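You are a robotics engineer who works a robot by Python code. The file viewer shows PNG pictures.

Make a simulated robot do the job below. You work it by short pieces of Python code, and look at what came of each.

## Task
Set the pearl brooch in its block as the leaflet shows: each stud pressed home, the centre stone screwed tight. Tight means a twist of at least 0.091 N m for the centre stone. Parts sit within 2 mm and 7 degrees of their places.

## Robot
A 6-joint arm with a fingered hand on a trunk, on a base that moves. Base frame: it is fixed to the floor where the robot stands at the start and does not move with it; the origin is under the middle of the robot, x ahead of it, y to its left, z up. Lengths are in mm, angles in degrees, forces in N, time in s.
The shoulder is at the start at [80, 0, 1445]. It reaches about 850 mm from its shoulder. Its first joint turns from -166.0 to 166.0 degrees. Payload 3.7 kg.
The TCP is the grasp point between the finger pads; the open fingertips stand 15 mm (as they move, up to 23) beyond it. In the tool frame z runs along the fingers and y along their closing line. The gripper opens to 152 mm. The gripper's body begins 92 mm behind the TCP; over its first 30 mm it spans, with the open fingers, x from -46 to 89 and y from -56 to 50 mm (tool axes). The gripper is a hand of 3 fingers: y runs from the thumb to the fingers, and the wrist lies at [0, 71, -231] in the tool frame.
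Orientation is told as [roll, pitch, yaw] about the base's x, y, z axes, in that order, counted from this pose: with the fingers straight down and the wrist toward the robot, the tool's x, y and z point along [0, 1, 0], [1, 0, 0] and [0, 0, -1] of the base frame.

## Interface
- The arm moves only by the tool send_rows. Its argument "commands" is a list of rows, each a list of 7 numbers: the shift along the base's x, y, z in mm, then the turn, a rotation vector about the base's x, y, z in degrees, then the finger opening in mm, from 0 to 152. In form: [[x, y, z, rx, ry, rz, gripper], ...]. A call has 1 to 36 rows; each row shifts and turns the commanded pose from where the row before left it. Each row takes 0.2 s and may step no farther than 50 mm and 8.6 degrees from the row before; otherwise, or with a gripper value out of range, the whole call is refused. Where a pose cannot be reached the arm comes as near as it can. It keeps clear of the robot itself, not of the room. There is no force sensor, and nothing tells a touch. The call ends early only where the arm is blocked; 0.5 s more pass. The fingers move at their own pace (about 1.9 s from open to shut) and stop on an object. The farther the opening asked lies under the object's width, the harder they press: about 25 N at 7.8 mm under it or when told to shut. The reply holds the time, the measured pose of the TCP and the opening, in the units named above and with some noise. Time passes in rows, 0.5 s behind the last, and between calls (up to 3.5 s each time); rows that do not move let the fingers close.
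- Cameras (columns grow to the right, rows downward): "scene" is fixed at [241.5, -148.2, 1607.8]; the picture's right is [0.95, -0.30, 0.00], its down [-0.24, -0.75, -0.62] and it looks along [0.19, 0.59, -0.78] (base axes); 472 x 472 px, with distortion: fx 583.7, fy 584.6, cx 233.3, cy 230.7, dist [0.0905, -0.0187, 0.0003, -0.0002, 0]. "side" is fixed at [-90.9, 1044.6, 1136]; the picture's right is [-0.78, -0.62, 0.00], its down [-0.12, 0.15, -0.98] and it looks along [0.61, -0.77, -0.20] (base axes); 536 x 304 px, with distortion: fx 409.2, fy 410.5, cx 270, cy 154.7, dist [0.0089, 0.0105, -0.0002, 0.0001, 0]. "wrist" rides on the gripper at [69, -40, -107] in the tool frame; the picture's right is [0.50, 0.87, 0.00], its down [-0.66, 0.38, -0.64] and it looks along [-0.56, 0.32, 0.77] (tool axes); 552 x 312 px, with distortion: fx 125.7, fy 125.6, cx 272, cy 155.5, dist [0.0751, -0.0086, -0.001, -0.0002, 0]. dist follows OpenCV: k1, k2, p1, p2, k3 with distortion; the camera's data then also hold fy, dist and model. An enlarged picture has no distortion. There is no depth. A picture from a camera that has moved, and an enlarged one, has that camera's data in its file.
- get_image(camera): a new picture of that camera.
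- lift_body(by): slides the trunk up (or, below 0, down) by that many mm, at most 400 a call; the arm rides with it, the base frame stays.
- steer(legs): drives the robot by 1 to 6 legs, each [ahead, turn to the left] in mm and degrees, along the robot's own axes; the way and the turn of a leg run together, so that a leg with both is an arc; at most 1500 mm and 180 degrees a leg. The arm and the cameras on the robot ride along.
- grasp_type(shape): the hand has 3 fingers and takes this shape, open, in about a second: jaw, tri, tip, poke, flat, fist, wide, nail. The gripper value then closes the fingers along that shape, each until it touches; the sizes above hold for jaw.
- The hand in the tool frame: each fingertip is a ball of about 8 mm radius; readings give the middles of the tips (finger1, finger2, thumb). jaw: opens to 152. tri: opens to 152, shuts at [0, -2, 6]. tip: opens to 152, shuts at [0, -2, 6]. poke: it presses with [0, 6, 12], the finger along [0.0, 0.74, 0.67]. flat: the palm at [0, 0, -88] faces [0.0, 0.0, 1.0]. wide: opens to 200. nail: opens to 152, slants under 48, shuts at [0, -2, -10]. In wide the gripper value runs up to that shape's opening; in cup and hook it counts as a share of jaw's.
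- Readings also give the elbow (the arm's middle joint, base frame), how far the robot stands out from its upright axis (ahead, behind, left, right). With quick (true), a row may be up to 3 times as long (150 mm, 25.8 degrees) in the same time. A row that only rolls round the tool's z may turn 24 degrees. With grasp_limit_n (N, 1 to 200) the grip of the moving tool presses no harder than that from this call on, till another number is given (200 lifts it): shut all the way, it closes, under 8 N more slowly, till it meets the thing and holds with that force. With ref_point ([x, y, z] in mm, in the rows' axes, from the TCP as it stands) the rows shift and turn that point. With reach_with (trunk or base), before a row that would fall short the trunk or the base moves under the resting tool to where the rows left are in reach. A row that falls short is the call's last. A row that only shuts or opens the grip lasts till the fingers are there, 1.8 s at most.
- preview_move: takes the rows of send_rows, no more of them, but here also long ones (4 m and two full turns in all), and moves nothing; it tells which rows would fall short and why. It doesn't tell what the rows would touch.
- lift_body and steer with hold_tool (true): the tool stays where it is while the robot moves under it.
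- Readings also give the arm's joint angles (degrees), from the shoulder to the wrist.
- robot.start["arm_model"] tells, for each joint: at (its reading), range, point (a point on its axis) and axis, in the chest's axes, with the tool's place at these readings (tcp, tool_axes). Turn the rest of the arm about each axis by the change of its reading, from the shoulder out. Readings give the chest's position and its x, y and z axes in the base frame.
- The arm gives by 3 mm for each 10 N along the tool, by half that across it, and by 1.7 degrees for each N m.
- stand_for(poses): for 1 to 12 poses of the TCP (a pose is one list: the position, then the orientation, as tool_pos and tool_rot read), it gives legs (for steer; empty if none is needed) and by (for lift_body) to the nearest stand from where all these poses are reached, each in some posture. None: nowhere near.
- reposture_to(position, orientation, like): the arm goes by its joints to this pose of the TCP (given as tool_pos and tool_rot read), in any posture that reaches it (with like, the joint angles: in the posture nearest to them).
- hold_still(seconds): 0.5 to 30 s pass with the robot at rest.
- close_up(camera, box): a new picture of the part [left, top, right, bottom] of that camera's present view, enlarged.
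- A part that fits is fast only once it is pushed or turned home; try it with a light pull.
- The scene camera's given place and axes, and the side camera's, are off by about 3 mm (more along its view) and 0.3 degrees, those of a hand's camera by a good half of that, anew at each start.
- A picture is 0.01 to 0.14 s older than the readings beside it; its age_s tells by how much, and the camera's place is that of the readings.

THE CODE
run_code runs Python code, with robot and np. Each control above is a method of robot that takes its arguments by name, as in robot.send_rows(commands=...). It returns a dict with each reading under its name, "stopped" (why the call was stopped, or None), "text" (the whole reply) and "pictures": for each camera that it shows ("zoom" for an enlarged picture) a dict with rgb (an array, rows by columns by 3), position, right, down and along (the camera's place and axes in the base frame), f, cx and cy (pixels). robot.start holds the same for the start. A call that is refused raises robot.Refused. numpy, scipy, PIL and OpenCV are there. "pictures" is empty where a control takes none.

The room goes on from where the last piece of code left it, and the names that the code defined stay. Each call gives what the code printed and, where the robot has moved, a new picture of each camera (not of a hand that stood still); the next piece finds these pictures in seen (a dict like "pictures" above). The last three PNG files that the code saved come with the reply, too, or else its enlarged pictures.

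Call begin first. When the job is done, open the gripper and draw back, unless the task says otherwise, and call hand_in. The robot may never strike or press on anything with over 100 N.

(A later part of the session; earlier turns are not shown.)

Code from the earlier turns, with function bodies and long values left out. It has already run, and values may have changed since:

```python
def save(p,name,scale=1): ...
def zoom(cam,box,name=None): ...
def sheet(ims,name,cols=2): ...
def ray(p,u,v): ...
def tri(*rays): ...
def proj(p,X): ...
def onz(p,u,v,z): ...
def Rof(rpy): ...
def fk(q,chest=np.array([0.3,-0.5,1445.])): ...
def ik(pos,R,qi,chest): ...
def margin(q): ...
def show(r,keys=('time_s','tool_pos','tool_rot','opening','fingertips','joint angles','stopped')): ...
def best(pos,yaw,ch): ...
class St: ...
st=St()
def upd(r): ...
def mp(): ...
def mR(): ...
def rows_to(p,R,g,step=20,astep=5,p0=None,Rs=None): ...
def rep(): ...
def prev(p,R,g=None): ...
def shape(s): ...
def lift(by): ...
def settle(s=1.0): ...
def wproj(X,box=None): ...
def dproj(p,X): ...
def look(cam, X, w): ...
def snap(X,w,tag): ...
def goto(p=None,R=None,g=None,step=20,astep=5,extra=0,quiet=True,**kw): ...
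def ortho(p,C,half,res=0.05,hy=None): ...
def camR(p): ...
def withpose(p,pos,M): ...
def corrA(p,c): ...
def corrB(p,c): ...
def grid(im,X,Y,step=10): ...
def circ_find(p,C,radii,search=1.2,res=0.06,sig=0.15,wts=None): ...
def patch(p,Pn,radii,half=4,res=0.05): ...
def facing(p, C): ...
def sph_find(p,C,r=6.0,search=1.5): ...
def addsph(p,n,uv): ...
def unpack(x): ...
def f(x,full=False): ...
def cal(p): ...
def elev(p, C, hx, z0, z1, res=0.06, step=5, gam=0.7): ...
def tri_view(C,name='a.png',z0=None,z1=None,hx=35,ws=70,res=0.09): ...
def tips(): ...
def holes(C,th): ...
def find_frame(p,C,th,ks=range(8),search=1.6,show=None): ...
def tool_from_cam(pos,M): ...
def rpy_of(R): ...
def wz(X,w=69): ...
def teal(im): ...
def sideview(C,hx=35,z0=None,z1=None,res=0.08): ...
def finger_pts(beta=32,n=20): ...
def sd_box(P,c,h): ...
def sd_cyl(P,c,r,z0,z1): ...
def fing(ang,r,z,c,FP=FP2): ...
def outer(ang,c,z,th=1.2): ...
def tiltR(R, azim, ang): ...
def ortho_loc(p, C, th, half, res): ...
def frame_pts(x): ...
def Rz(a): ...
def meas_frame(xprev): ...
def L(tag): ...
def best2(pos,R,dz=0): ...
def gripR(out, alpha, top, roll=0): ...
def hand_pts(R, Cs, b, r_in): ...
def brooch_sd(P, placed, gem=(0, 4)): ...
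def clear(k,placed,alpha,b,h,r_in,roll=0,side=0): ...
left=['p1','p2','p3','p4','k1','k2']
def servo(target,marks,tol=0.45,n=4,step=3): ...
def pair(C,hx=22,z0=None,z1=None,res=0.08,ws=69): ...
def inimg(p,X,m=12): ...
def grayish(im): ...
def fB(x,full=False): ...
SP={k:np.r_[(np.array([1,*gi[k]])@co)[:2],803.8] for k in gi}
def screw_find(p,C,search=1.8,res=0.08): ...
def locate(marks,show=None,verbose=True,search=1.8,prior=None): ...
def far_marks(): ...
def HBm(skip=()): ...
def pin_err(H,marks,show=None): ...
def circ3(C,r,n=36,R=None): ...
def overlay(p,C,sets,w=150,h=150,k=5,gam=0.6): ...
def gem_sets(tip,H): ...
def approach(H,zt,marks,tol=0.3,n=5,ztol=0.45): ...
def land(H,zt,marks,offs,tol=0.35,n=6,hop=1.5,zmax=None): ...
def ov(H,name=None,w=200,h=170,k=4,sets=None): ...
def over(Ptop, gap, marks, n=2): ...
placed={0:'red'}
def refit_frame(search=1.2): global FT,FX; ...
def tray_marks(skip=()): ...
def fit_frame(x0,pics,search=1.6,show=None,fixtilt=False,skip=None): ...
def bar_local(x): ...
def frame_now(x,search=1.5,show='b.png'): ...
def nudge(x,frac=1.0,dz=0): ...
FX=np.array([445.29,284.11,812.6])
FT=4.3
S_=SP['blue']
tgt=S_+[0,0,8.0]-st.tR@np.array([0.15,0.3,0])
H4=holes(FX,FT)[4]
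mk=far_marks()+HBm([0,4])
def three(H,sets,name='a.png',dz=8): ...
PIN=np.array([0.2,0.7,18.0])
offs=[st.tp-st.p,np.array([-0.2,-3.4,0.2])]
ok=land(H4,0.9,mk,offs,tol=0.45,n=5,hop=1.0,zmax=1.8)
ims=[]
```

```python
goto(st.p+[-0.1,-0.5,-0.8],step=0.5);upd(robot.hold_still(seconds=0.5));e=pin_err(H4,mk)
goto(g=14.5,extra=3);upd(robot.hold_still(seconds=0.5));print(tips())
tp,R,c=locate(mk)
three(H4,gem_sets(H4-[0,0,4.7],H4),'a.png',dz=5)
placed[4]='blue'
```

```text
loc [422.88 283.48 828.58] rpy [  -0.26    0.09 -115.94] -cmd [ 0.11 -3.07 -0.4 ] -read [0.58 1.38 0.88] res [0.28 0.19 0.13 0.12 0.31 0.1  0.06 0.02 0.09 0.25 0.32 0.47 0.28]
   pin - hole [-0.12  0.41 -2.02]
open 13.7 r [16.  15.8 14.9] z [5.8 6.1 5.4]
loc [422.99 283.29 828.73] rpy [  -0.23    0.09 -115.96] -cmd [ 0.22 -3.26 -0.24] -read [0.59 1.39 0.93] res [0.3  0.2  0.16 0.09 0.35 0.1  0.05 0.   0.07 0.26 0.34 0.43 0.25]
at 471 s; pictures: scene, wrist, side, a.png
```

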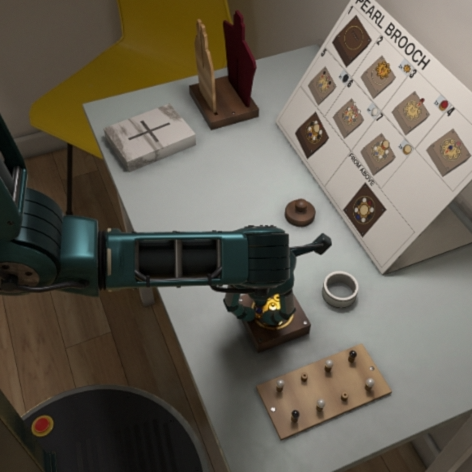

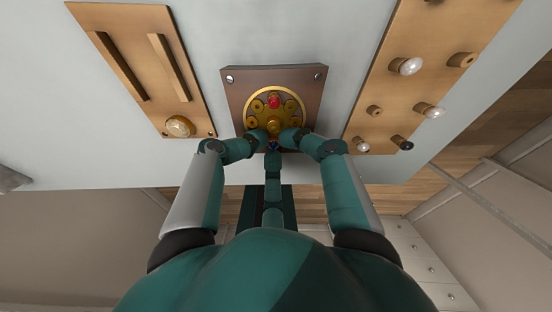

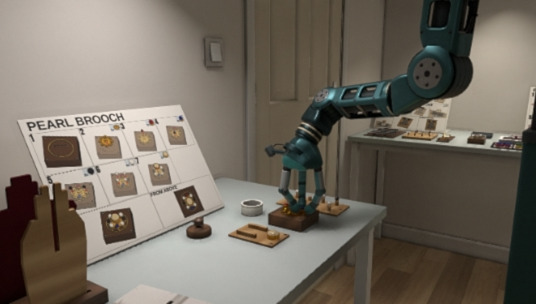

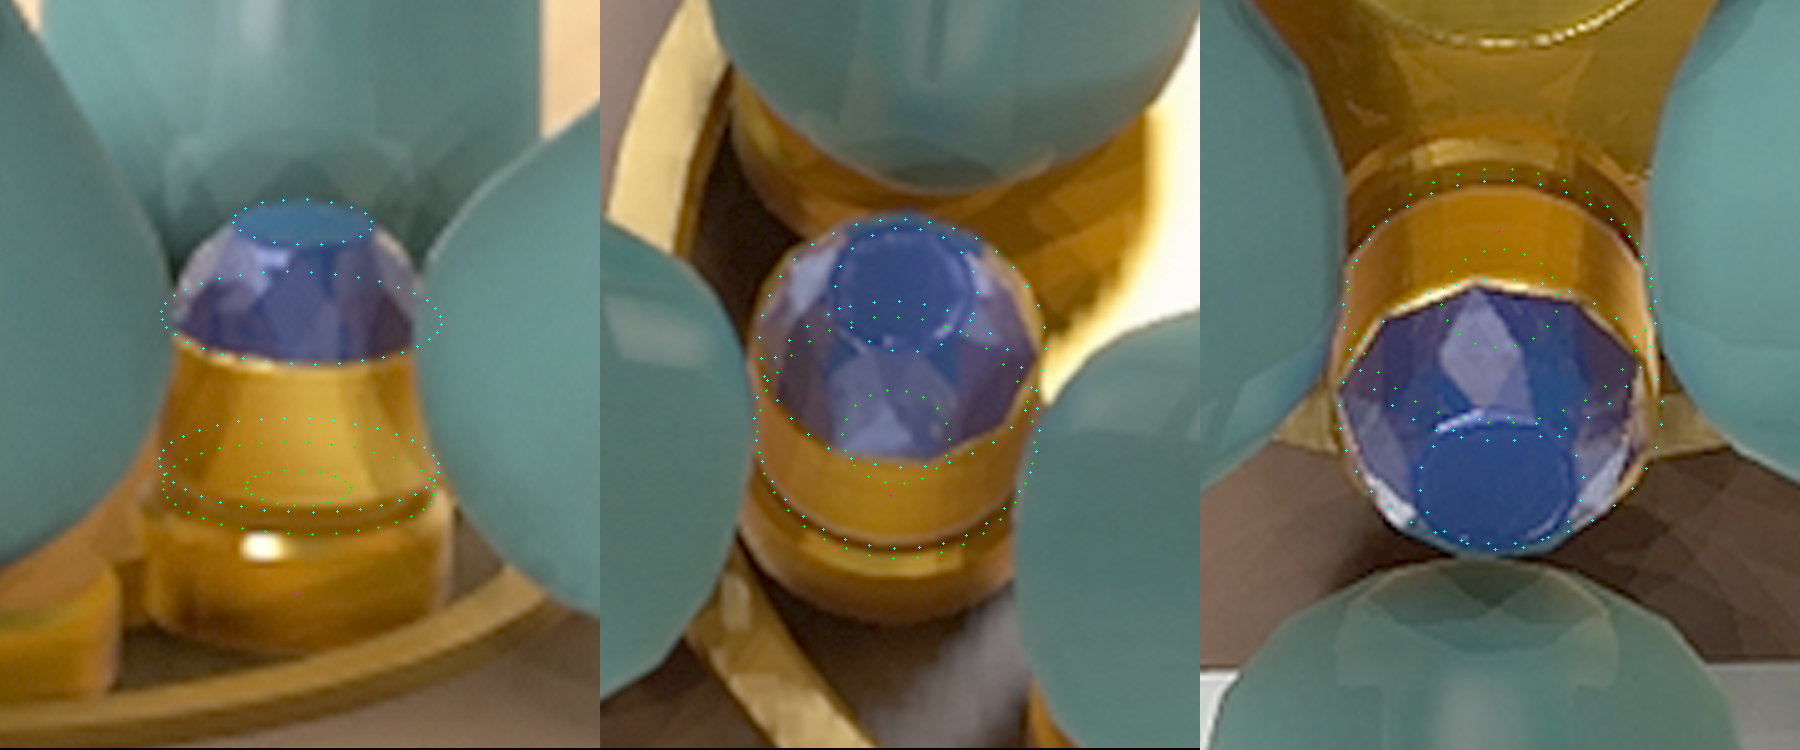

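```python
def sv(H,hx=13): return elev(cal(look('side',H,30)),H,hx,H[2]-7,H[2]+19,0.06,step=2)
ims=[sv(H4)]
goto(st.p+[0,0,0.4]);goto(g=0,grasp_limit_n=3);upd(robot.hold_still(seconds=1));print(tips());ims.append(sv(H4))
goto(st.p+[0,0,2],step=0.5);upd(robot.hold_still(seconds=1));print(tips());ims.append(sv(H4))
locate(mk)
goto(st.p+[0,0,-1.5],step=0.5);goto(g=15,extra=3);upd(robot.hold_still(seconds=0.5));ims.append(sv(H4))
sheet(ims,'a.png',4)
```

```text
open 7.4 r [12.2 12.8 10.5] z [6.3 5.8 5.9]
open 7.0 r [10.   9.4  9.1] z [4.5 5.8 4.8]
loc [422.91 283.22 830.45] rpy [  -0.25    0.07 -115.96] -cmd [ 0.14 -3.33 -0.93] -read [0.11 0.42 0.25] res [0.36 0.28 0.12 0.1  0.02 0.04 0.04 0.05 0.01 0.29 0.38 0.57 0.32]
at 478 s; pictures: scene, wrist, side, a.png
```

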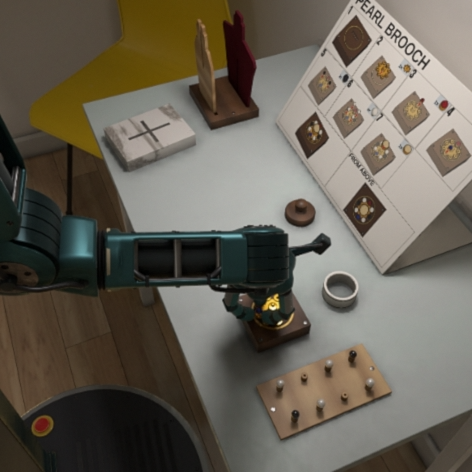

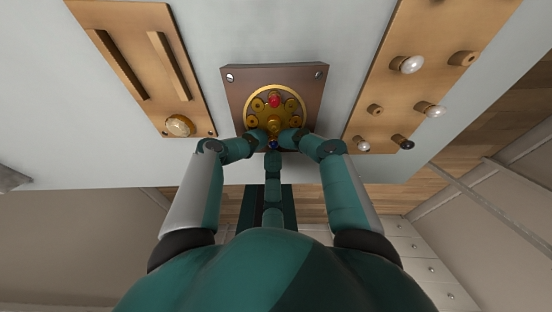

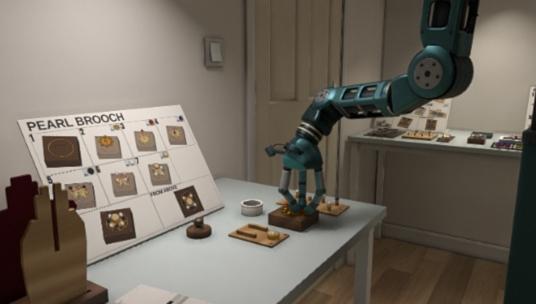

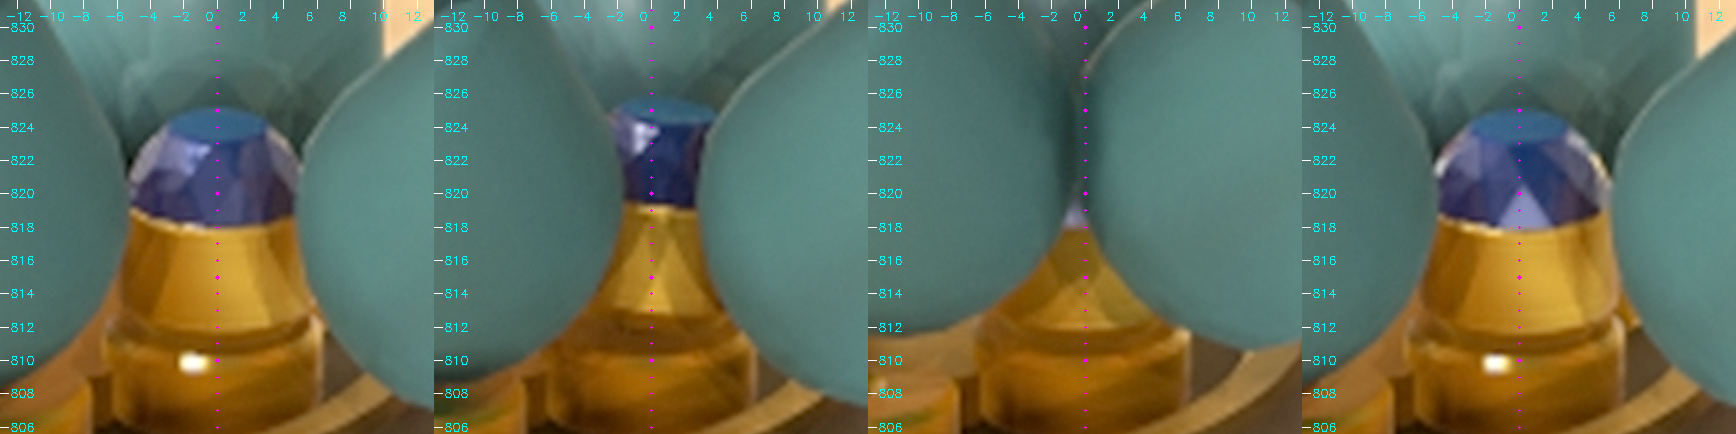

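```python
goto(g=18.5);goto(st.p+[0,0,20],step=3);goto([440,335,880],[0,0,-145]);shape('poke');st.g=0;upd(robot.hold_still(seconds=0.5))
zc=refit_frame()
POKE=np.array([0.2,-2.0,16.5])
def press(k,htop,depth=8.0,name='a.png'):
    H=holes(FX,FT)[k];top=H+[0,0,htop];mk=far_marks()
    off=np.array([0.2,-3.4,0]) if st.tp is None else None
    goto(top+[0,0,30]-st.R@POKE-[0.2,-3.4,0],step=15);goto(st.p+[0,0,-26],step=5);upd(robot.hold_still(seconds=0.5))
    of=[]
    for it in range(5):
        tp,R,c=locate(mk,verbose=False);e=tp+R@POKE-top;of.append(tp-st.p);print('thumb - top',e)
        if it and np.linalg.norm(e[:2])<0.55 and e[2]<1.5: break
        if it<4: goto(top+[0,0,0.5]-R@POKE-np.mean(of,0),step=1.5);upd(robot.hold_still(seconds=0.5))
    if np.linalg.norm(e[:2])>0.9: print('not centred');return False
    o=np.mean(of,0);pc=st.p.copy();pc[2]=(top-R@POKE-o)[2];ims=[sv(H)]
    for dz in (depth-3.5,depth):
        goto(pc-[0,0,dz],step=1);upd(robot.hold_still(seconds=0.5))
        tp,R,c=locate(mk,verbose=False);e=tp+R@POKE-top;give=(tp-st.p-o)[2]
        print('  pressed',dz,'thumb - top',e,'give %.1f mm ~ %.0f N'%(give,give/0.3),st.r['fingertips'][2]);ims.append(sv(H))
        if np.linalg.norm(e[:2])>1.8: print('drifting');break
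    goto(pc-[0,0,2],step=0.7);goto(pc+[0,0,3],step=0.7);goto(pc+[0,0,25],step=5);upd(robot.hold_still(seconds=0.5));ims.append(sv(H))
    sheet(ims,name,4);return True
press(4,11.7)
goto([440,340,880]);zc=refit_frame();save(zc,'b.png',1.5)
```

```text
frame [445.24 284.24 812.6 ] 3.34715954590006 [1, 2, 3, 5, 6, 7] [0.06 0.06 0.06 0.08 0.04 0.06]
thumb - top [-0.93  0.4   3.33]
thumb - top [ 1.03 -0.25  1.22]
thumb - top [ 0.4  -0.1   1.04]
  pressed 4.5 thumb - top [ 1.77  0.52 -1.78] give 2.7 mm ~ 9 N [-0.2, 1.3, 5.3]
drifting
frame [445.09 284.19 812.6 ] 3.8865311930090645 [1, 2, 3, 5, 6, 7] [0.07 0.07 0.04 0.13 0.03 0.04]
at 498 s; pictures: scene, wrist, side, a.png, b.png
```

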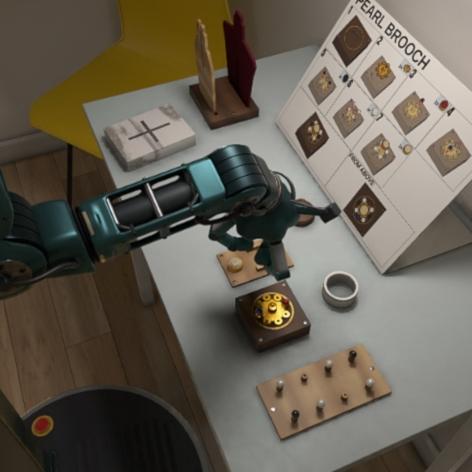

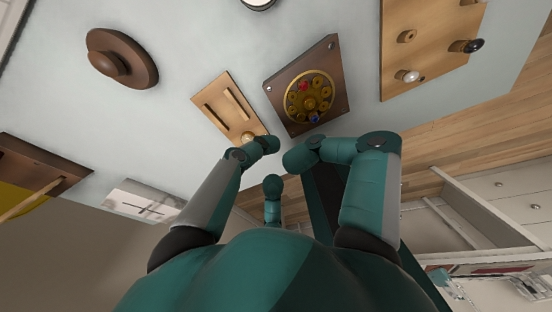

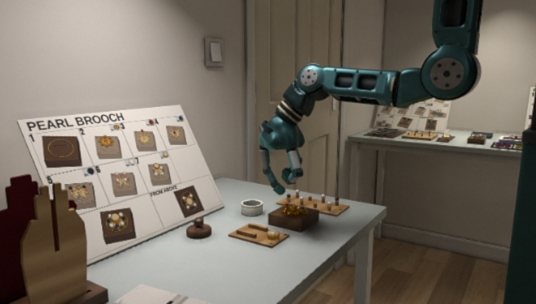

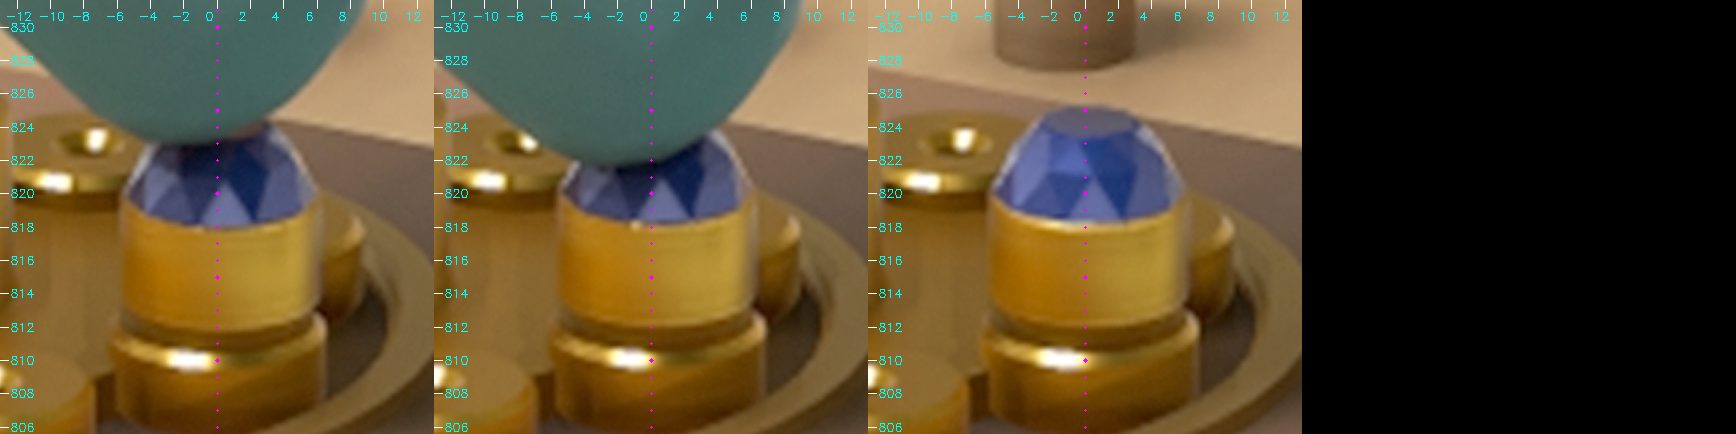

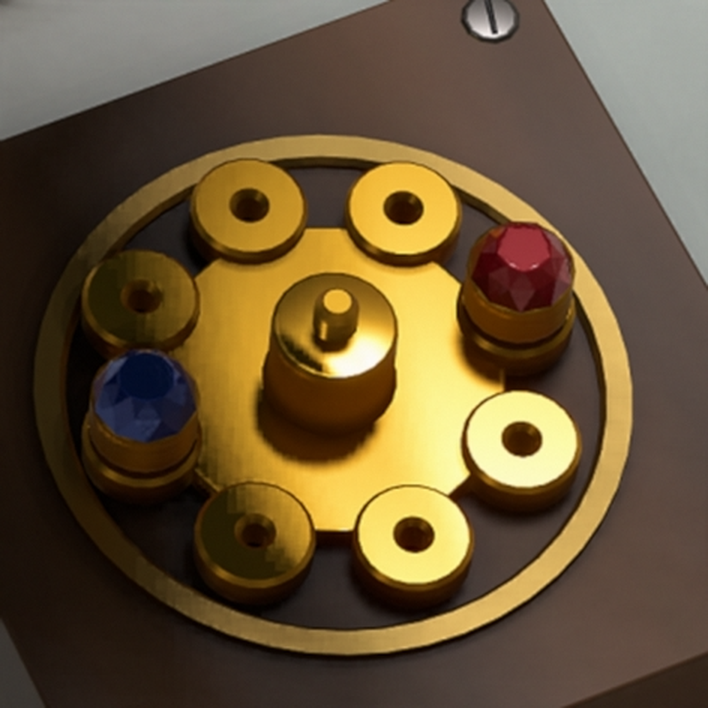

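```python
goto([440,320,880],[0,0,-116]);shape('tip');goto(g=18);upd(robot.hold_still(seconds=1.5))
H4=holes(FX,FT)[4];mk=far_marks()+HBm(placed)
tg=H4+[0,0,16.5]-st.R@np.array([0.2,0.5,0])
goto(tg+[-0.2,3.4,25]);goto(st.p+[0,0,-19],step=4);upd(robot.hold_still(seconds=0.5))
servo(tg+[0,0,5],mk,n=1);goto(st.p+tg-st.tp,step=1.5);upd(robot.hold_still(seconds=0.5));servo(tg,mk,tol=0.55,n=4)
ims=[sv(H4)]
goto(g=0,grasp_limit_n=3);upd(robot.hold_still(seconds=1));print(tips());ims.append(sv(H4))
goto(g=18,extra=3);upd(robot.hold_still(seconds=0.5));ims.append(sv(H4))
sheet(ims,'a.png',3)
```

```text
loc [422.87 283.49 834.83] rpy [  -0.22    0.06 -115.91] -cmd [ 0.44 -3.11 -0.27] -read [-1.23 -0.31 -0.77] res [0.4  0.32 0.1  0.06 0.05 0.06 0.03 0.06 0.04 0.05 0.12 0.1  0.08]
loc [422.9  282.99 828.83] rpy [  -0.26    0.01 -115.92] -cmd [ 0.71 -3.32 -0.54] -read [ 1.3   0.39 -1.27] res [0.35 0.26 0.11 0.09 0.32 0.11 0.05 0.04 0.08 0.04 0.06 0.11 0.07]
open 6.6 r [10.7 10.3 11.4] z [6.4 6.  5.9]
at 514 s; pictures: scene, wrist, side, a.png
```

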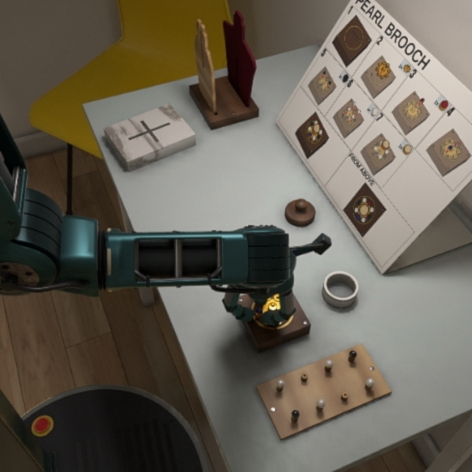

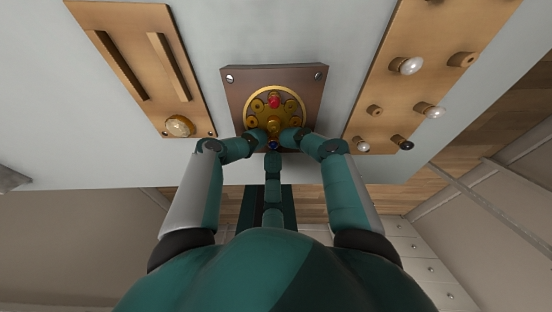

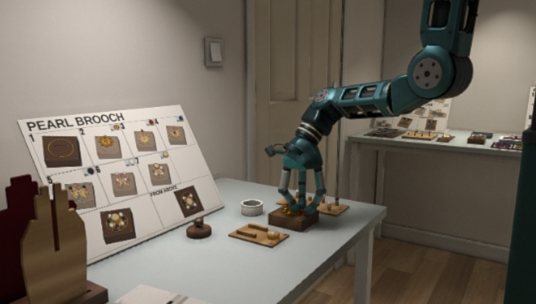

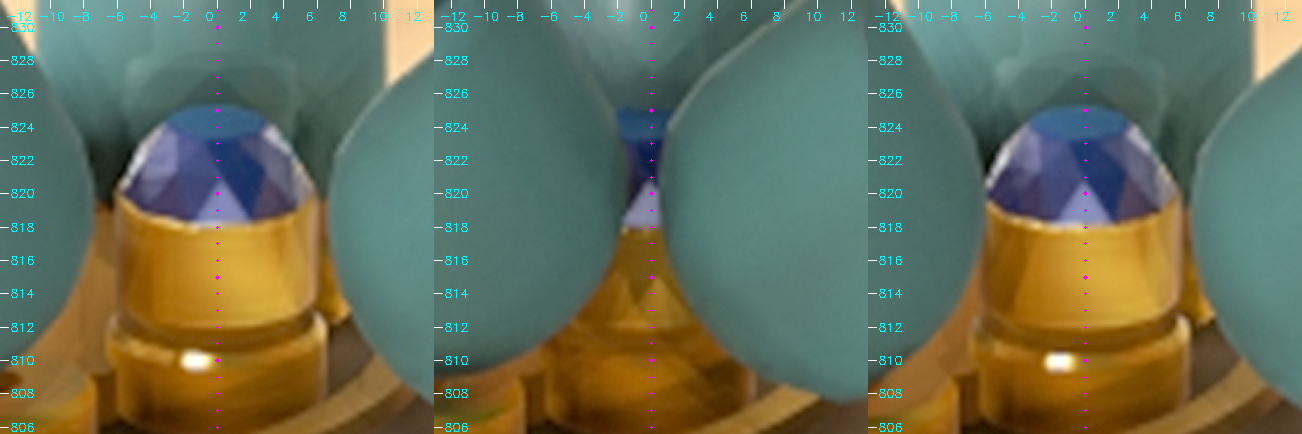

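```python
ims=[sv(H4)]
Rk=st.R.copy()
goto(g=0,grasp_limit_n=3);goto(R=Rz(-10)@Rk,astep=2);print(tips());ims.append(sv(H4))
goto(g=18,extra=3);goto(R=Rk,astep=3);upd(robot.hold_still(seconds=0.5));ims.append(sv(H4))
sheet(ims,'a.png',3)
goto(st.p+[0,0,25],step=3)
```

```text
open 8.4 r [12.2 12.  10.8] z [6.6 5.6 6.2]
at 521 s; pictures: scene, wrist, side, a.png
```

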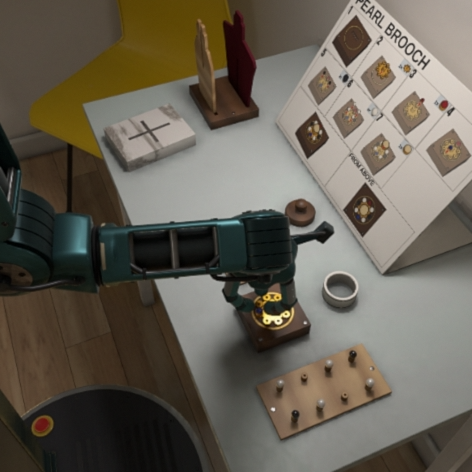

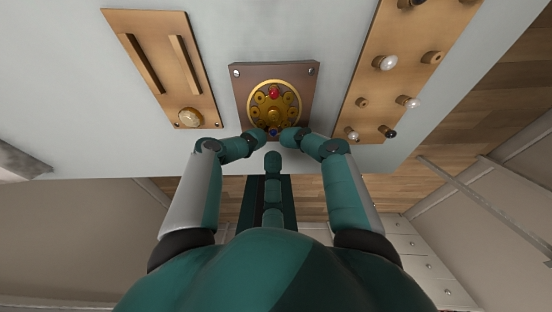

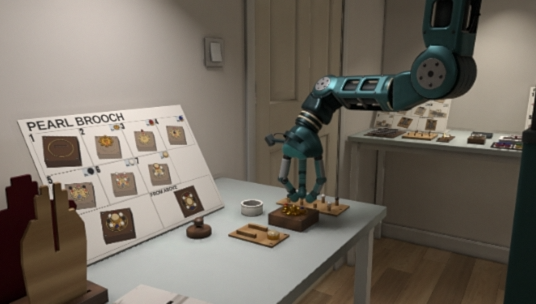

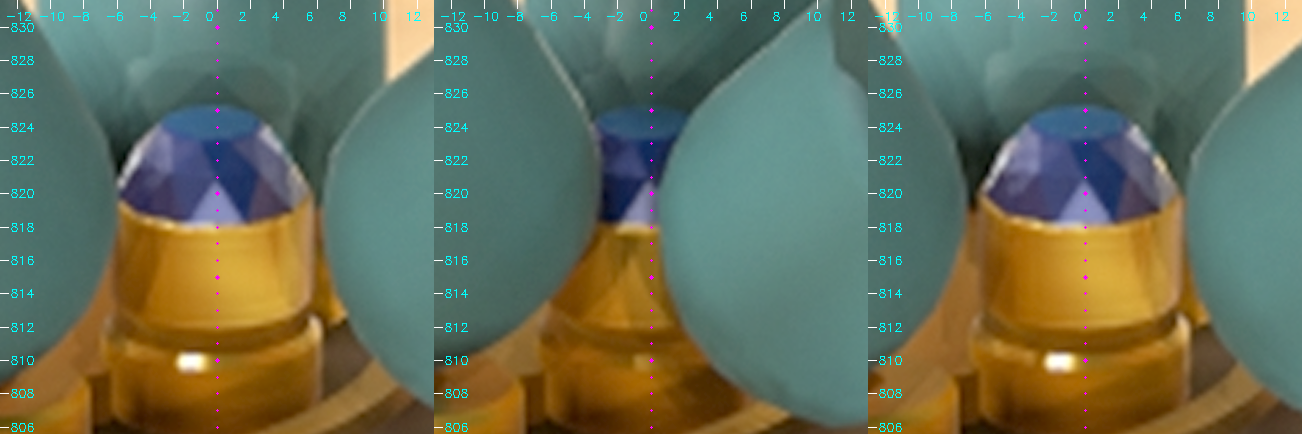

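```python
goto(st.p+[0,0,8])
S_=SP['k1'];tm=tray_marks(['k1'])
goto(S_+[0,3.5,58],[0,0,-117],g=18);goto(S_+[0,3.5,22],step=8);upd(robot.hold_still(seconds=0.5))
GC=np.array([0.2,0.5,0])
def test_grip(b,F,wait=10):
    tg=S_+[0,0,6.4+b]-st.R@GC
    servo(tg,tm,tol=0.5,n=5)
    f=lambda:elev(cal(look('side',S_,30)),S_,10,793,817,0.06,step=2)
    ims=[]
    goto(g=0,grasp_limit_n=F);print(tips());ims.append(f())
    goto(st.p+[0,0,2],step=1);print(tips());ims.append(f())
    upd(robot.hold_still(seconds=wait/2));print(tips());ims.append(f())
    upd(robot.hold_still(seconds=wait/2));print(tips());ims.append(f())
    goto(st.p+[0,0,-1.5],step=1);goto(g=18,extra=2);ims.append(f())
    return ims
ims=test_grip(3.0,2,16)
sheet(ims,'a.png',5)
```

```text
loc [421.02 120.89 827.23] rpy [  -0.18   -0.16 -116.9 ] -cmd [ 0.36 -4.36  1.43] -read [ 0.92 -0.01  0.83] res [0.09 0.05 0.24 0.16 0.1 ]
loc [419.83 123.9  812.11] rpy [  -0.18   -0.05 -116.89] -cmd [-0.52 -2.76  0.34] -read [-0.67  1.   -0.79] res [0.08 0.04 0.16 0.07 0.06]
loc [420.92 121.94 813.27] rpy [  -0.16   -0.16 -116.87] -cmd [-0.31 -3.11  0.41] -read [ 0.42 -0.66  0.37] res [0.09 0.02 0.14 0.03 0.05]
open 7.4 r [13.1 11.6 11.5] z [5.4 7.3 6.7]
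open 7.7 r [13.1 11.6 11.5] z [5.4 7.3 6.7]
open 7.0 r [13.1 12.4 11.5] z [5.4 6.5 6.7]
open 8.1 r [13.1 12.4 11.5] z [5.4 6.8 6.7]
at 549 s; pictures: scene, wrist, side, a.png
```

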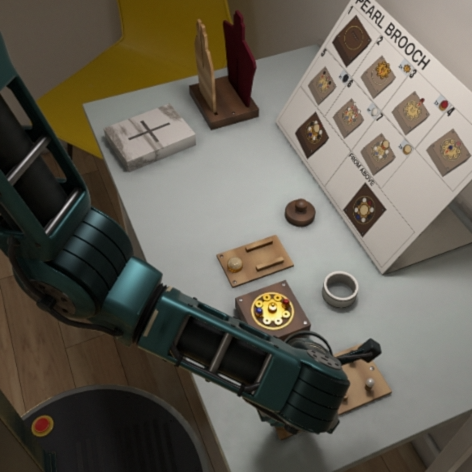

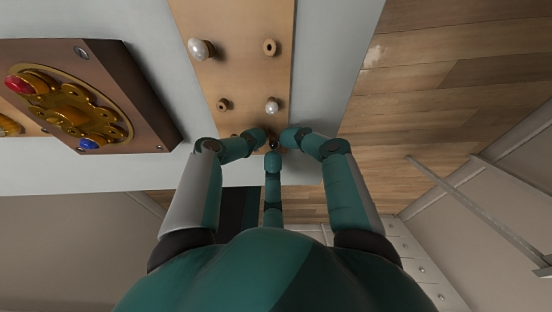

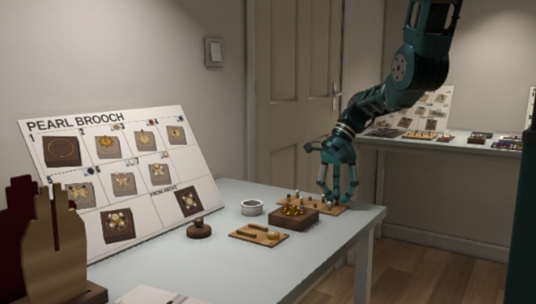

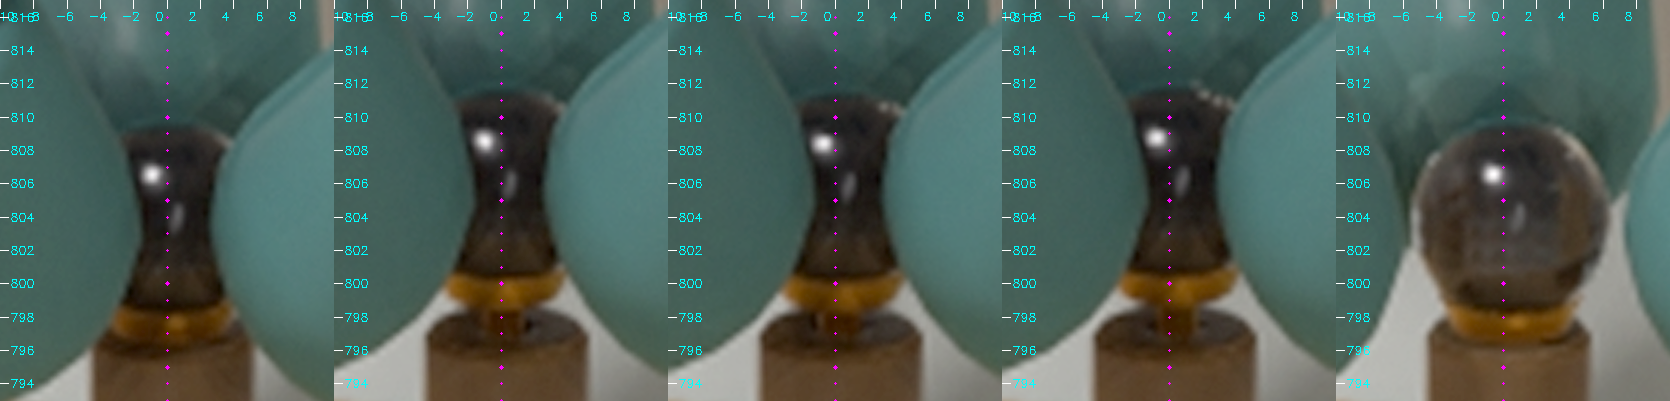

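```python
ims=test_grip(4.5,2,16)+test_grip(6.0,2,16)
sheet(ims,'a.png',5)
```

```text
loc [420.66 122.15 813.34] rpy [  -0.16   -0.16 -116.87] -cmd [-0.57 -2.89 -0.02] -read [0.06 0.65 1.24] res [0.1  0.01 0.18 0.03 0.06]
loc [420.61 122.11 814.11] rpy [  -0.15   -0.09 -116.89] -cmd [-0.68 -3.08 -0.61] -read [-0.89 -0.09 -0.19] res [0.08 0.03 0.23 0.13 0.13]
loc [421.64 121.75 815.22] rpy [  -0.17   -0.15 -116.87] -cmd [ 0.26 -3.61 -0.09] -read [-0.36  0.95 -0.08] res [0.1  0.06 0.2  0.14 0.11]
loc [420.94 123.04 814.97] rpy [  -0.19   -0.11 -116.88] -cmd [ 0.48 -2.86  0.18] -read [0.24 0.84 0.17] res [0.06 0.01 0.17 0.13 0.11]
loc [420.   123.31 815.15] rpy [  -0.2    -0.18 -116.88] -cmd [-0.23 -1.84  0.63] -read [-0.2   0.11  0.15] res [0.04 0.02 0.18 0.11 0.12]
open 6.4 r [12.8 12.5 12.2] z [6.5 7.9 5.7]
open 6.5 r [12.8 12.5 12.2] z [6.5 7.9 5.7]
open 6.5 r [12.8 12.5 12.2] z [6.5 7.9 5.7]
open 5.9 r [11.8 12.5 12.2] z [6.9 7.9 5.7]
loc [419.63 122.39 814.9 ] rpy [  -0.17   -0.13 -116.9 ] -cmd [-0.6  -2.76 -0.13] -read [ 0.93 -0.21 -0.4 ] res [0.07 0.06 0.18 0.05 0.08]
loc [421.62 121.67 815.82] rpy [  -0.15   -0.08 -116.89] -cmd [ 0.3  -3.38 -0.51] -read [-1.88  0.17 -1.58] res [0.06 0.04 0.16 0.14 0.1 ]
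loc [420.06 122.23 816.7 ] rpy [  -0.15   -0.13 -116.9 ] -cmd [-0.35 -3.44 -0.01] -read [-0.84  1.53  0.3 ] res [0.07 0.05 0.2  0.17 0.11]
loc [420.99 121.94 815.4 ] rpy [  -0.16   -0.09 -116.87] -cmd [-0.06 -3.79 -0.81] -read [ 0.59 -0.46 -0.6 ] res [0.09 0.03 0.22 0.13 0.13]
loc [420.27 123.21 816.35] rpy [  -0.13   -0.12 -116.88] -cmd [-0.5  -2.87 -0.67] -read [0.07 0.31 0.15] res [0.11 0.06 0.17 0.17 0.15]
open 6.1 r [11.2 12.5 10.5] z [5.5 5.6 5.9]
open 6.6 r [ 9.5 10.3 10.2] z [4.5 6.2 5.5]
open 5.7 r [9.2 9.9 8.9] z [6.2 5.  4.5]
open 5.4 r [10.2  9.9  8.9] z [5.  5.  4.5]
at 597 s; pictures: scene, wrist, side, a.png
```

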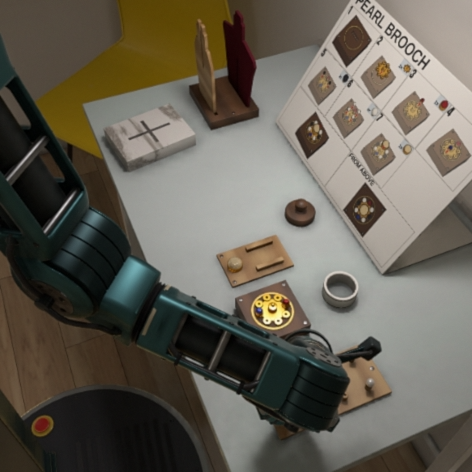

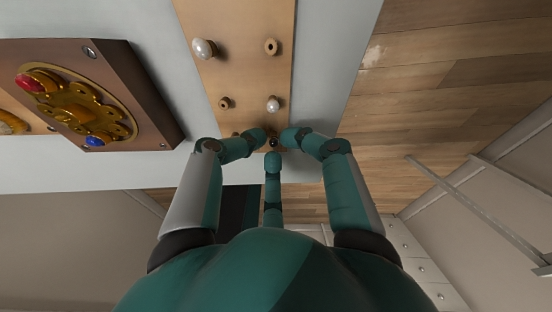

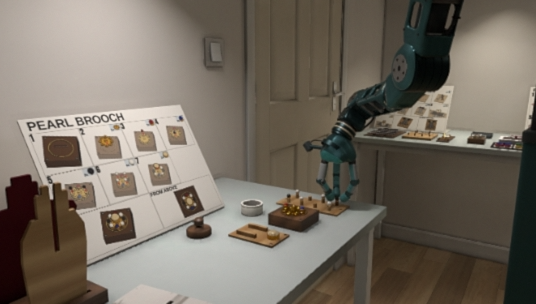

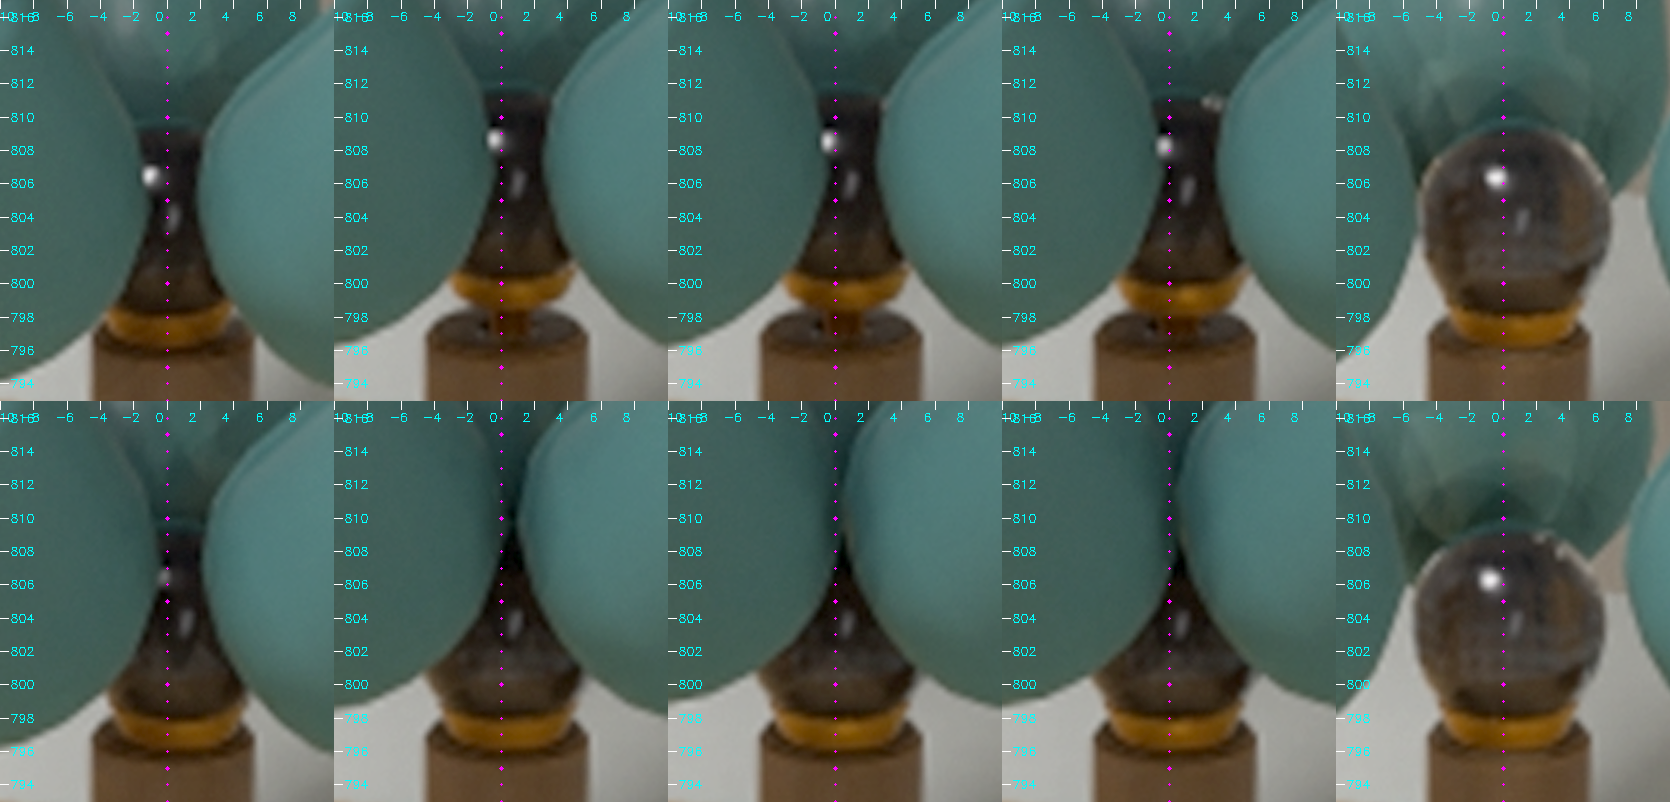

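```python
goto(st.p+[0,0,40],step=6)
for al in (26,29,32,35,38):
    for h in (2.2,3.2,4.7,7):
        A=clear(1,[0,2,4,6],al,3.9,h,4.2);Bq=clear(1,[0,2,4,6],al,3.9,h,7.0)
        print(al,h,{k:round(float(v),1) for k,v in A.items()},'open',{k:round(float(v),1) for k,v in Bq.items()})
for k in (2,6,1,3,5,7):
    out=FT+45*k;h=holes(FX,FT)[k]+[0,0,16]
    for dz in (0,-50):
        s_=''
        for top in('thumb','f1','f2'):
            s_+=' | '+top+' '+' '.join('%d(%d)'%(m,q[6]) for m,q in [best2(h+[0,0,zz],gripR(out,32,top),dz) for zz in(0,35)])
        print(k,round(out),dz,s_)
```

```text
26 2.2 {'post': 0.4, 'screw': -0.8, 'block': 2.4, 'sock': 2.2, 'nb': -0.5} open {'post': 1.0, 'screw': -1.5, 'block': 1.8, 'sock': 2.5, 'nb': 0.3}
26 3.2 {'post': 1.1, 'screw': -0.3, 'block': 3.4, 'sock': 2.8, 'nb': -0.4} open {'post': 2.0, 'screw': -1.3, 'block': 2.8, 'sock': 3.1, 'nb': 0.3}
26 4.7 {'post': 2.5, 'screw': 0.0, 'block': 4.9, 'sock': 3.9, 'nb': -0.2} open {'post': 3.5, 'screw': -0.3, 'block': 4.3, 'sock': 4.2, 'nb': 0.6}
26 7 {'post': 4.8, 'screw': 1.7, 'block': 7.2, 'sock': 5.7, 'nb': 0.6} open {'post': 5.8, 'screw': 1.6, 'block': 6.6, 'sock': 5.9, 'nb': 1.2}
29 2.2 {'post': 0.9, 'screw': -0.2, 'block': 2.0, 'sock': 1.8, 'nb': -0.5} open {'post': 1.9, 'screw': -1.1, 'block': 1.3, 'sock': 2.1, 'nb': 0.1}
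29 3.2 {'post': 1.8, 'screw': 0.2, 'block': 3.0, 'sock': 2.4, 'nb': -0.5} open {'post': 2.9, 'screw': -0.1, 'block': 2.3, 'sock': 2.8, 'nb': 0.1}
29 4.7 {'post': 3.3, 'screw': 1.1, 'block': 4.5, 'sock': 3.6, 'nb': -0.4} open {'post': 4.4, 'screw': 0.5, 'block': 3.8, 'sock': 3.7, 'nb': 0.4}
29 7 {'post': 5.6, 'screw': 2.6, 'block': 6.8, 'sock': 5.2, 'nb': 0.3} open {'post': 6.7, 'screw': 2.4, 'block': 6.1, 'sock': 5.4, 'nb': 1.0}
32 2.2 {'post': 1.6, 'screw': 0.4, 'block': 1.6, 'sock': 1.4, 'nb': -0.7} open {'post': 2.7, 'screw': 0.0, 'block': 0.9, 'sock': 1.8, 'nb': -0.0}
32 3.2 {'post': 2.6, 'screw': 0.8, 'block': 2.6, 'sock': 2.0, 'nb': -0.7} open {'post': 3.7, 'screw': 0.1, 'block': 1.9, 'sock': 2.5, 'nb': -0.0}
32 4.7 {'post': 4.1, 'screw': 1.7, 'block': 4.1, 'sock': 3.1, 'nb': -0.5} open {'post': 5.2, 'screw': 1.6, 'block': 3.4, 'sock': 3.3, 'nb': 0.2}
32 7 {'post': 6.4, 'screw': 3.4, 'block': 6.4, 'sock': 4.9, 'nb': 0.1} open {'post': 7.5, 'screw': 3.4, 'block': 5.7, 'sock': 4.9, 'nb': 0.7}
35 2.2 {'post': 2.4, 'screw': 1.0, 'block': 1.2, 'sock': 1.0, 'nb': -0.9} open {'post': 3.5, 'screw': 0.3, 'block': 0.4, 'sock': 1.4, 'nb': -0.1}
35 3.2 {'post': 3.4, 'screw': 1.6, 'block': 2.2, 'sock': 1.7, 'nb': -0.9} open {'post': 4.5, 'screw': 1.2, 'block': 1.4, 'sock': 2.0, 'nb': -0.1}
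35 4.7 {'post': 4.9, 'screw': 2.5, 'block': 3.7, 'sock': 2.7, 'nb': -0.7} open {'post': 6.0, 'screw': 2.4, 'block': 2.9, 'sock': 2.9, 'nb': 0.0}
35 7 {'post': 7.1, 'screw': 4.2, 'block': 6.0, 'sock': 4.5, 'nb': -0.1} open {'post': 8.3, 'screw': 4.4, 'block': 5.2, 'sock': 4.5, 'nb': 0.5}
38 2.2 {'post': 3.2, 'screw': 1.9, 'block': 0.8, 'sock': 0.7, 'nb': -1.0} open {'post': 4.3, 'screw': 1.3, 'block': -0.0, 'sock': 1.1, 'nb': -0.3}
38 3.2 {'post': 4.2, 'screw': 2.4, 'block': 1.8, 'sock': 1.5, 'nb': -1.0} open {'post': 5.3, 'screw': 2.2, 'block': 1.0, 'sock': 1.5, 'nb': -0.3}
38 4.7 {'post': 5.7, 'screw': 3.4, 'block': 3.3, 'sock': 2.3, 'nb': -0.8} open {'post': 6.8, 'screw': 3.3, 'block': 2.5, 'sock': 2.5, 'nb': -0.1}
38 7 {'post': 7.8, 'screw': 5.1, 'block': 5.6, 'sock': 4.0, 'nb': -0.4} open {'post': 9.1, 'screw': 5.4, 'block': 4.8, 'sock': 4.1, 'nb': 0.3}
2 94 0  | thumb -99(143) 6(-52) | f1 -3(175) 0(171) | f2 11(56) 1(56)
2 94 -50  | thumb 3(-57) -1(-67) | f1 1(170) 5(166) | f2 -2(56) -11(57)
6 274 0  | thumb -99(36) 5(52) | f1 12(-56) 1(-57) | f2 -4(-176) 0(-172)
6 274 -50  | thumb 3(57) -1(67) | f1 -2(-57) -10(-57) | f2 1(-170) 4(-167)
1 49 0  | thumb -99(-22) -99(-24) | f1 29(-142) 23(-148) | f2 -99(81) 16(87)
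1 49 -50  | thumb -99(-25) -99(-27) | f1 21(-150) 16(-155) | f2 11(89) 1(93)
3 139 0  | thumb 37(-66) 34(-75) | f1 51(97) 45(100) | f2 9(18) 1(15)
3 139 -50  | thumb 33(-78) 31(-85) | f1 42(101) 34(103) | f2 -1(13) -8(10)
5 229 0  | thumb 36(66) 34(74) | f1 8(-18) 1(-15) | f2 51(-98) 46(-101)
5 229 -50  | thumb 33(78) 30(85) | f1 -1(-14) -9(-11) | f2 42(-102) 34(-104)
7 319 0  | thumb -99(22) -99(24) | f1 -99(-81) 16(-87) | f2 30(141) 24(147)
7 319 -50  | thumb -99(25) -99(27) | f1 11(-89) 2(-93) | f2 22(149) 17(154)
at 599 s; pictures: scene, wrist, side
```

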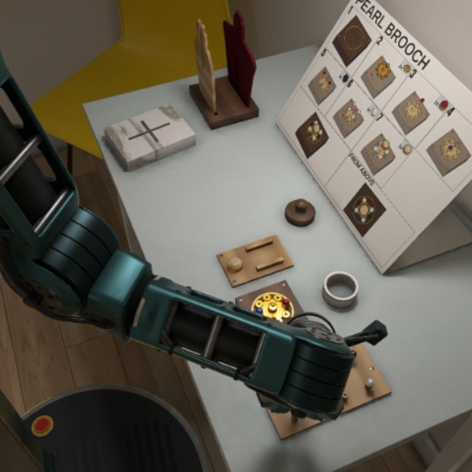

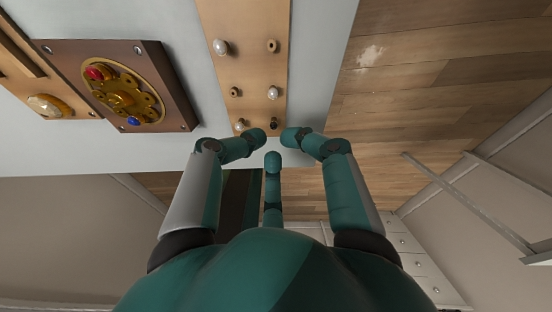

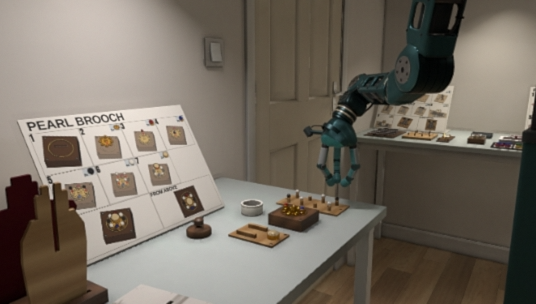

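```python
for h in (0.5,1.5,2.5,4):
    print(h,{k:round(float(v),1) for k,v in clear(2,[0,4],0,3.6,h,4.2,roll=60).items()},{k:round(float(v),1) for k,v in clear(2,[0,4],0,3.6,h,7.0,roll=60).items()})
def settle_at(target,marks,offs,tol=0.45,ztol=0.5,n=7,verbose=True):
    # repeat small moves, aimed by the mean offset, till the true pose is near the target
    target=np.array(target,float)
    for it in range(n):
        tp,R,c=locate(marks,verbose=False);e=tp-target;offs.append(tp-st.p)
        if verbose: print('  off target',e,'true-cmd',offs[-1])
        if np.linalg.norm(e[:2])<tol and abs(e[2])<ztol: return True
        if it<n-1:
            w=0.7**np.arange(len(offs))[::-1];want=target-(np.array(offs)*w[:,None]).sum(0)/w.sum()
            if np.linalg.norm(want-st.p)<0.35: goto(want+[0,0,0.8])
            goto(want,step=2.5);upd(robot.hold_still(seconds=0.5))
    return False
S_=SP['k1'];tm=tray_marks(['k1'])
goto(S_+[0.2,3.5,18],step=8);upd(robot.hold_still(seconds=0.5))
print(settle_at(S_+[0,0,6.4+3.4]-st.R@GC,tm,[],tol=0.55))
f=lambda:elev(cal(look('side',S_,30)),S_,10,793,819,0.06,step=2)
goto(g=0,grasp_limit_n=2);print(tips());ims=[f()]
goto(st.p+[0,0,2],step=1);upd(robot.hold_still(seconds=2));print(tips());ims.append(f())
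sheet(ims,'a.png',3)
```

```text
0.5 {'post': 3.7, 'screw': 8.5, 'block': 4.1, 'sock': -0.2, 'nb': 1.6} {'post': 4.2, 'screw': 9.0, 'block': 4.1, 'sock': -0.2, 'nb': -0.3}
1.5 {'post': 3.7, 'screw': 8.5, 'block': 5.1, 'sock': 0.8, 'nb': 2.1} {'post': 4.3, 'screw': 9.0, 'block': 5.1, 'sock': 0.8, 'nb': 0.1}
2.5 {'post': 3.8, 'screw': 8.5, 'block': 6.1, 'sock': 1.8, 'nb': 2.5} {'post': 4.4, 'screw': 9.0, 'block': 6.1, 'sock': 1.8, 'nb': 0.5}
4 {'post': 4.1, 'screw': 8.5, 'block': 7.6, 'sock': 3.3, 'nb': 3.2} {'post': 4.7, 'screw': 9.0, 'block': 7.6, 'sock': 3.3, 'nb': 1.1}
  off target [-1.2  -0.91  7.97] true-cmd [-1.35 -3.87 -0.23]
  off target [0.78 1.06 0.38] true-cmd [-0.57 -2.82  0.14]
  off target [ 0.48  0.66 -0.41] true-cmd [-0.42 -2.59 -0.42]
  off target [ 0.07 -0.35 -0.49] true-cmd [-0.6  -3.3  -0.69]
True
open 6.5 r [13.2 11.3 11.9] z [5.8 7.1 6.3]
open 6.6 r [13.2 11.3 11.9] z [5.8 7.1 6.3]
at 608 s; pictures: scene, wrist, side, a.png
```

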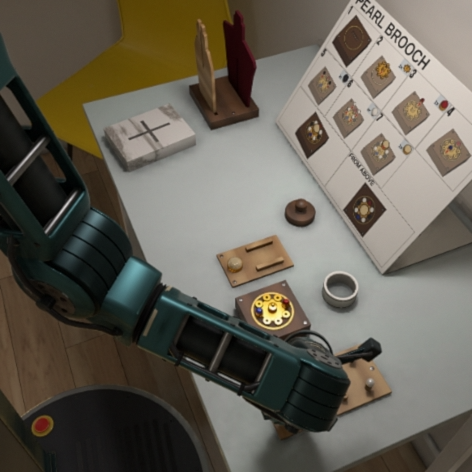

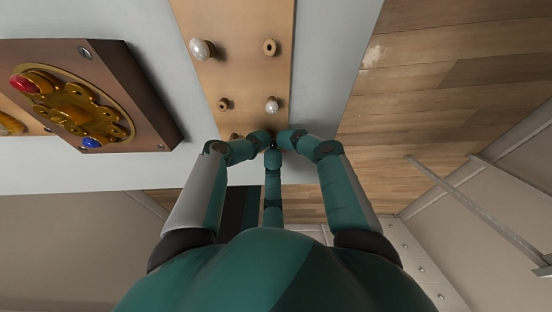

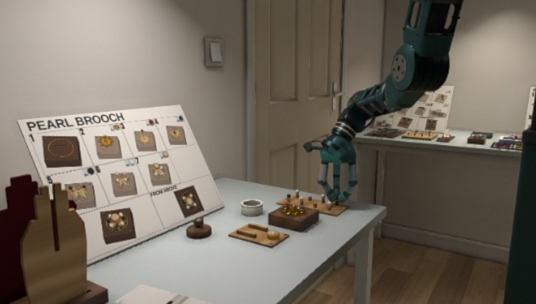

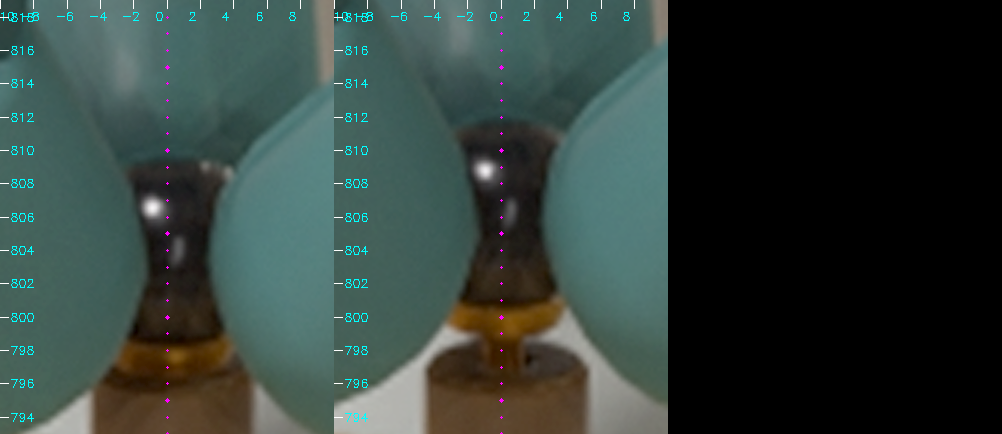

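```python
refit_frame();left.remove('k1')
goto(st.p+[0,0,7],step=1.5);goto(st.p+[0,0,35],step=6);print(tips())
H2=holes(FX,FT)[2]
goto(H2+[0,3.4,45],[0,0,-87],step=10,astep=3);goto(st.p+[0,0,-17],step=4);upd(robot.hold_still(seconds=0.5))
mk=far_marks()+HBm([0,4,2]);PIN=np.array([0.2,0.6,20.7])
def ball_sets(tip,H,cam=None,axis=np.array([0,0,1.])):
    C=tip+11.4*axis
    S_=[(circ3(H,2.2,18),(0,255,0)),(circ3(H,5.7),(0,255,0)),(tip,(255,0,255)),(circ3(tip+1.1*axis,1.1,10),(255,0,255)),(C,(0,255,255))]
    if cam is not None:
        q,Bm=facing(cam,C);S_.append((circ3(C,5.85,36,Bm.T),(0,255,255)))
    return S_
def three(H,sets,name='a.png',dz=8,cams=('side','scene','wrist')):
    C=H+[0,0,dz];P={}
    for cam in cams: P[cam]=corrA(wz(C),st.c) if cam=='wrist' else cal(look(cam,C,30 if cam=='side' else 50))
    ims=[overlay(p,C,sets(p) if callable(sets) else sets,w=w,h=int(w*1.25),k=600//w) for p,w in((P[cam],120 if cam=='wrist' else 150) for cam in cams)]
    sheet(ims,name,3);return P
e=pin_err(H2,mk);print(tips())
P3=three(H2,lambda p:ball_sets(st.tp+st.tR@PIN,H2,p),dz=11)
```

```text
frame [445.25 284.23 812.6 ] 3.316468910994491 [1, 2, 3, 5, 6, 7] [0.04 0.06 0.06 0.05 0.05 0.07]
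open 6.8 r [13.2 11.3 11.9] z [5.8 7.1 6.3]
loc [444.6  306.52 839.52] rpy [ -0.11  -0.17 -86.95] -cmd [ 0.66 -3.61 -1.08] -read [0.7  0.72 0.52] res [0.29 0.21 0.15 0.21 0.16 0.09 0.16 0.01 0.03 0.06 0.18]
   pin - hole [ 0.85 -0.86  6.22]
open 7.8 r [13.8 11.5 11.9] z [5.7 5.3 6.3]
at 617 s; pictures: scene, wrist, side, a.png
```

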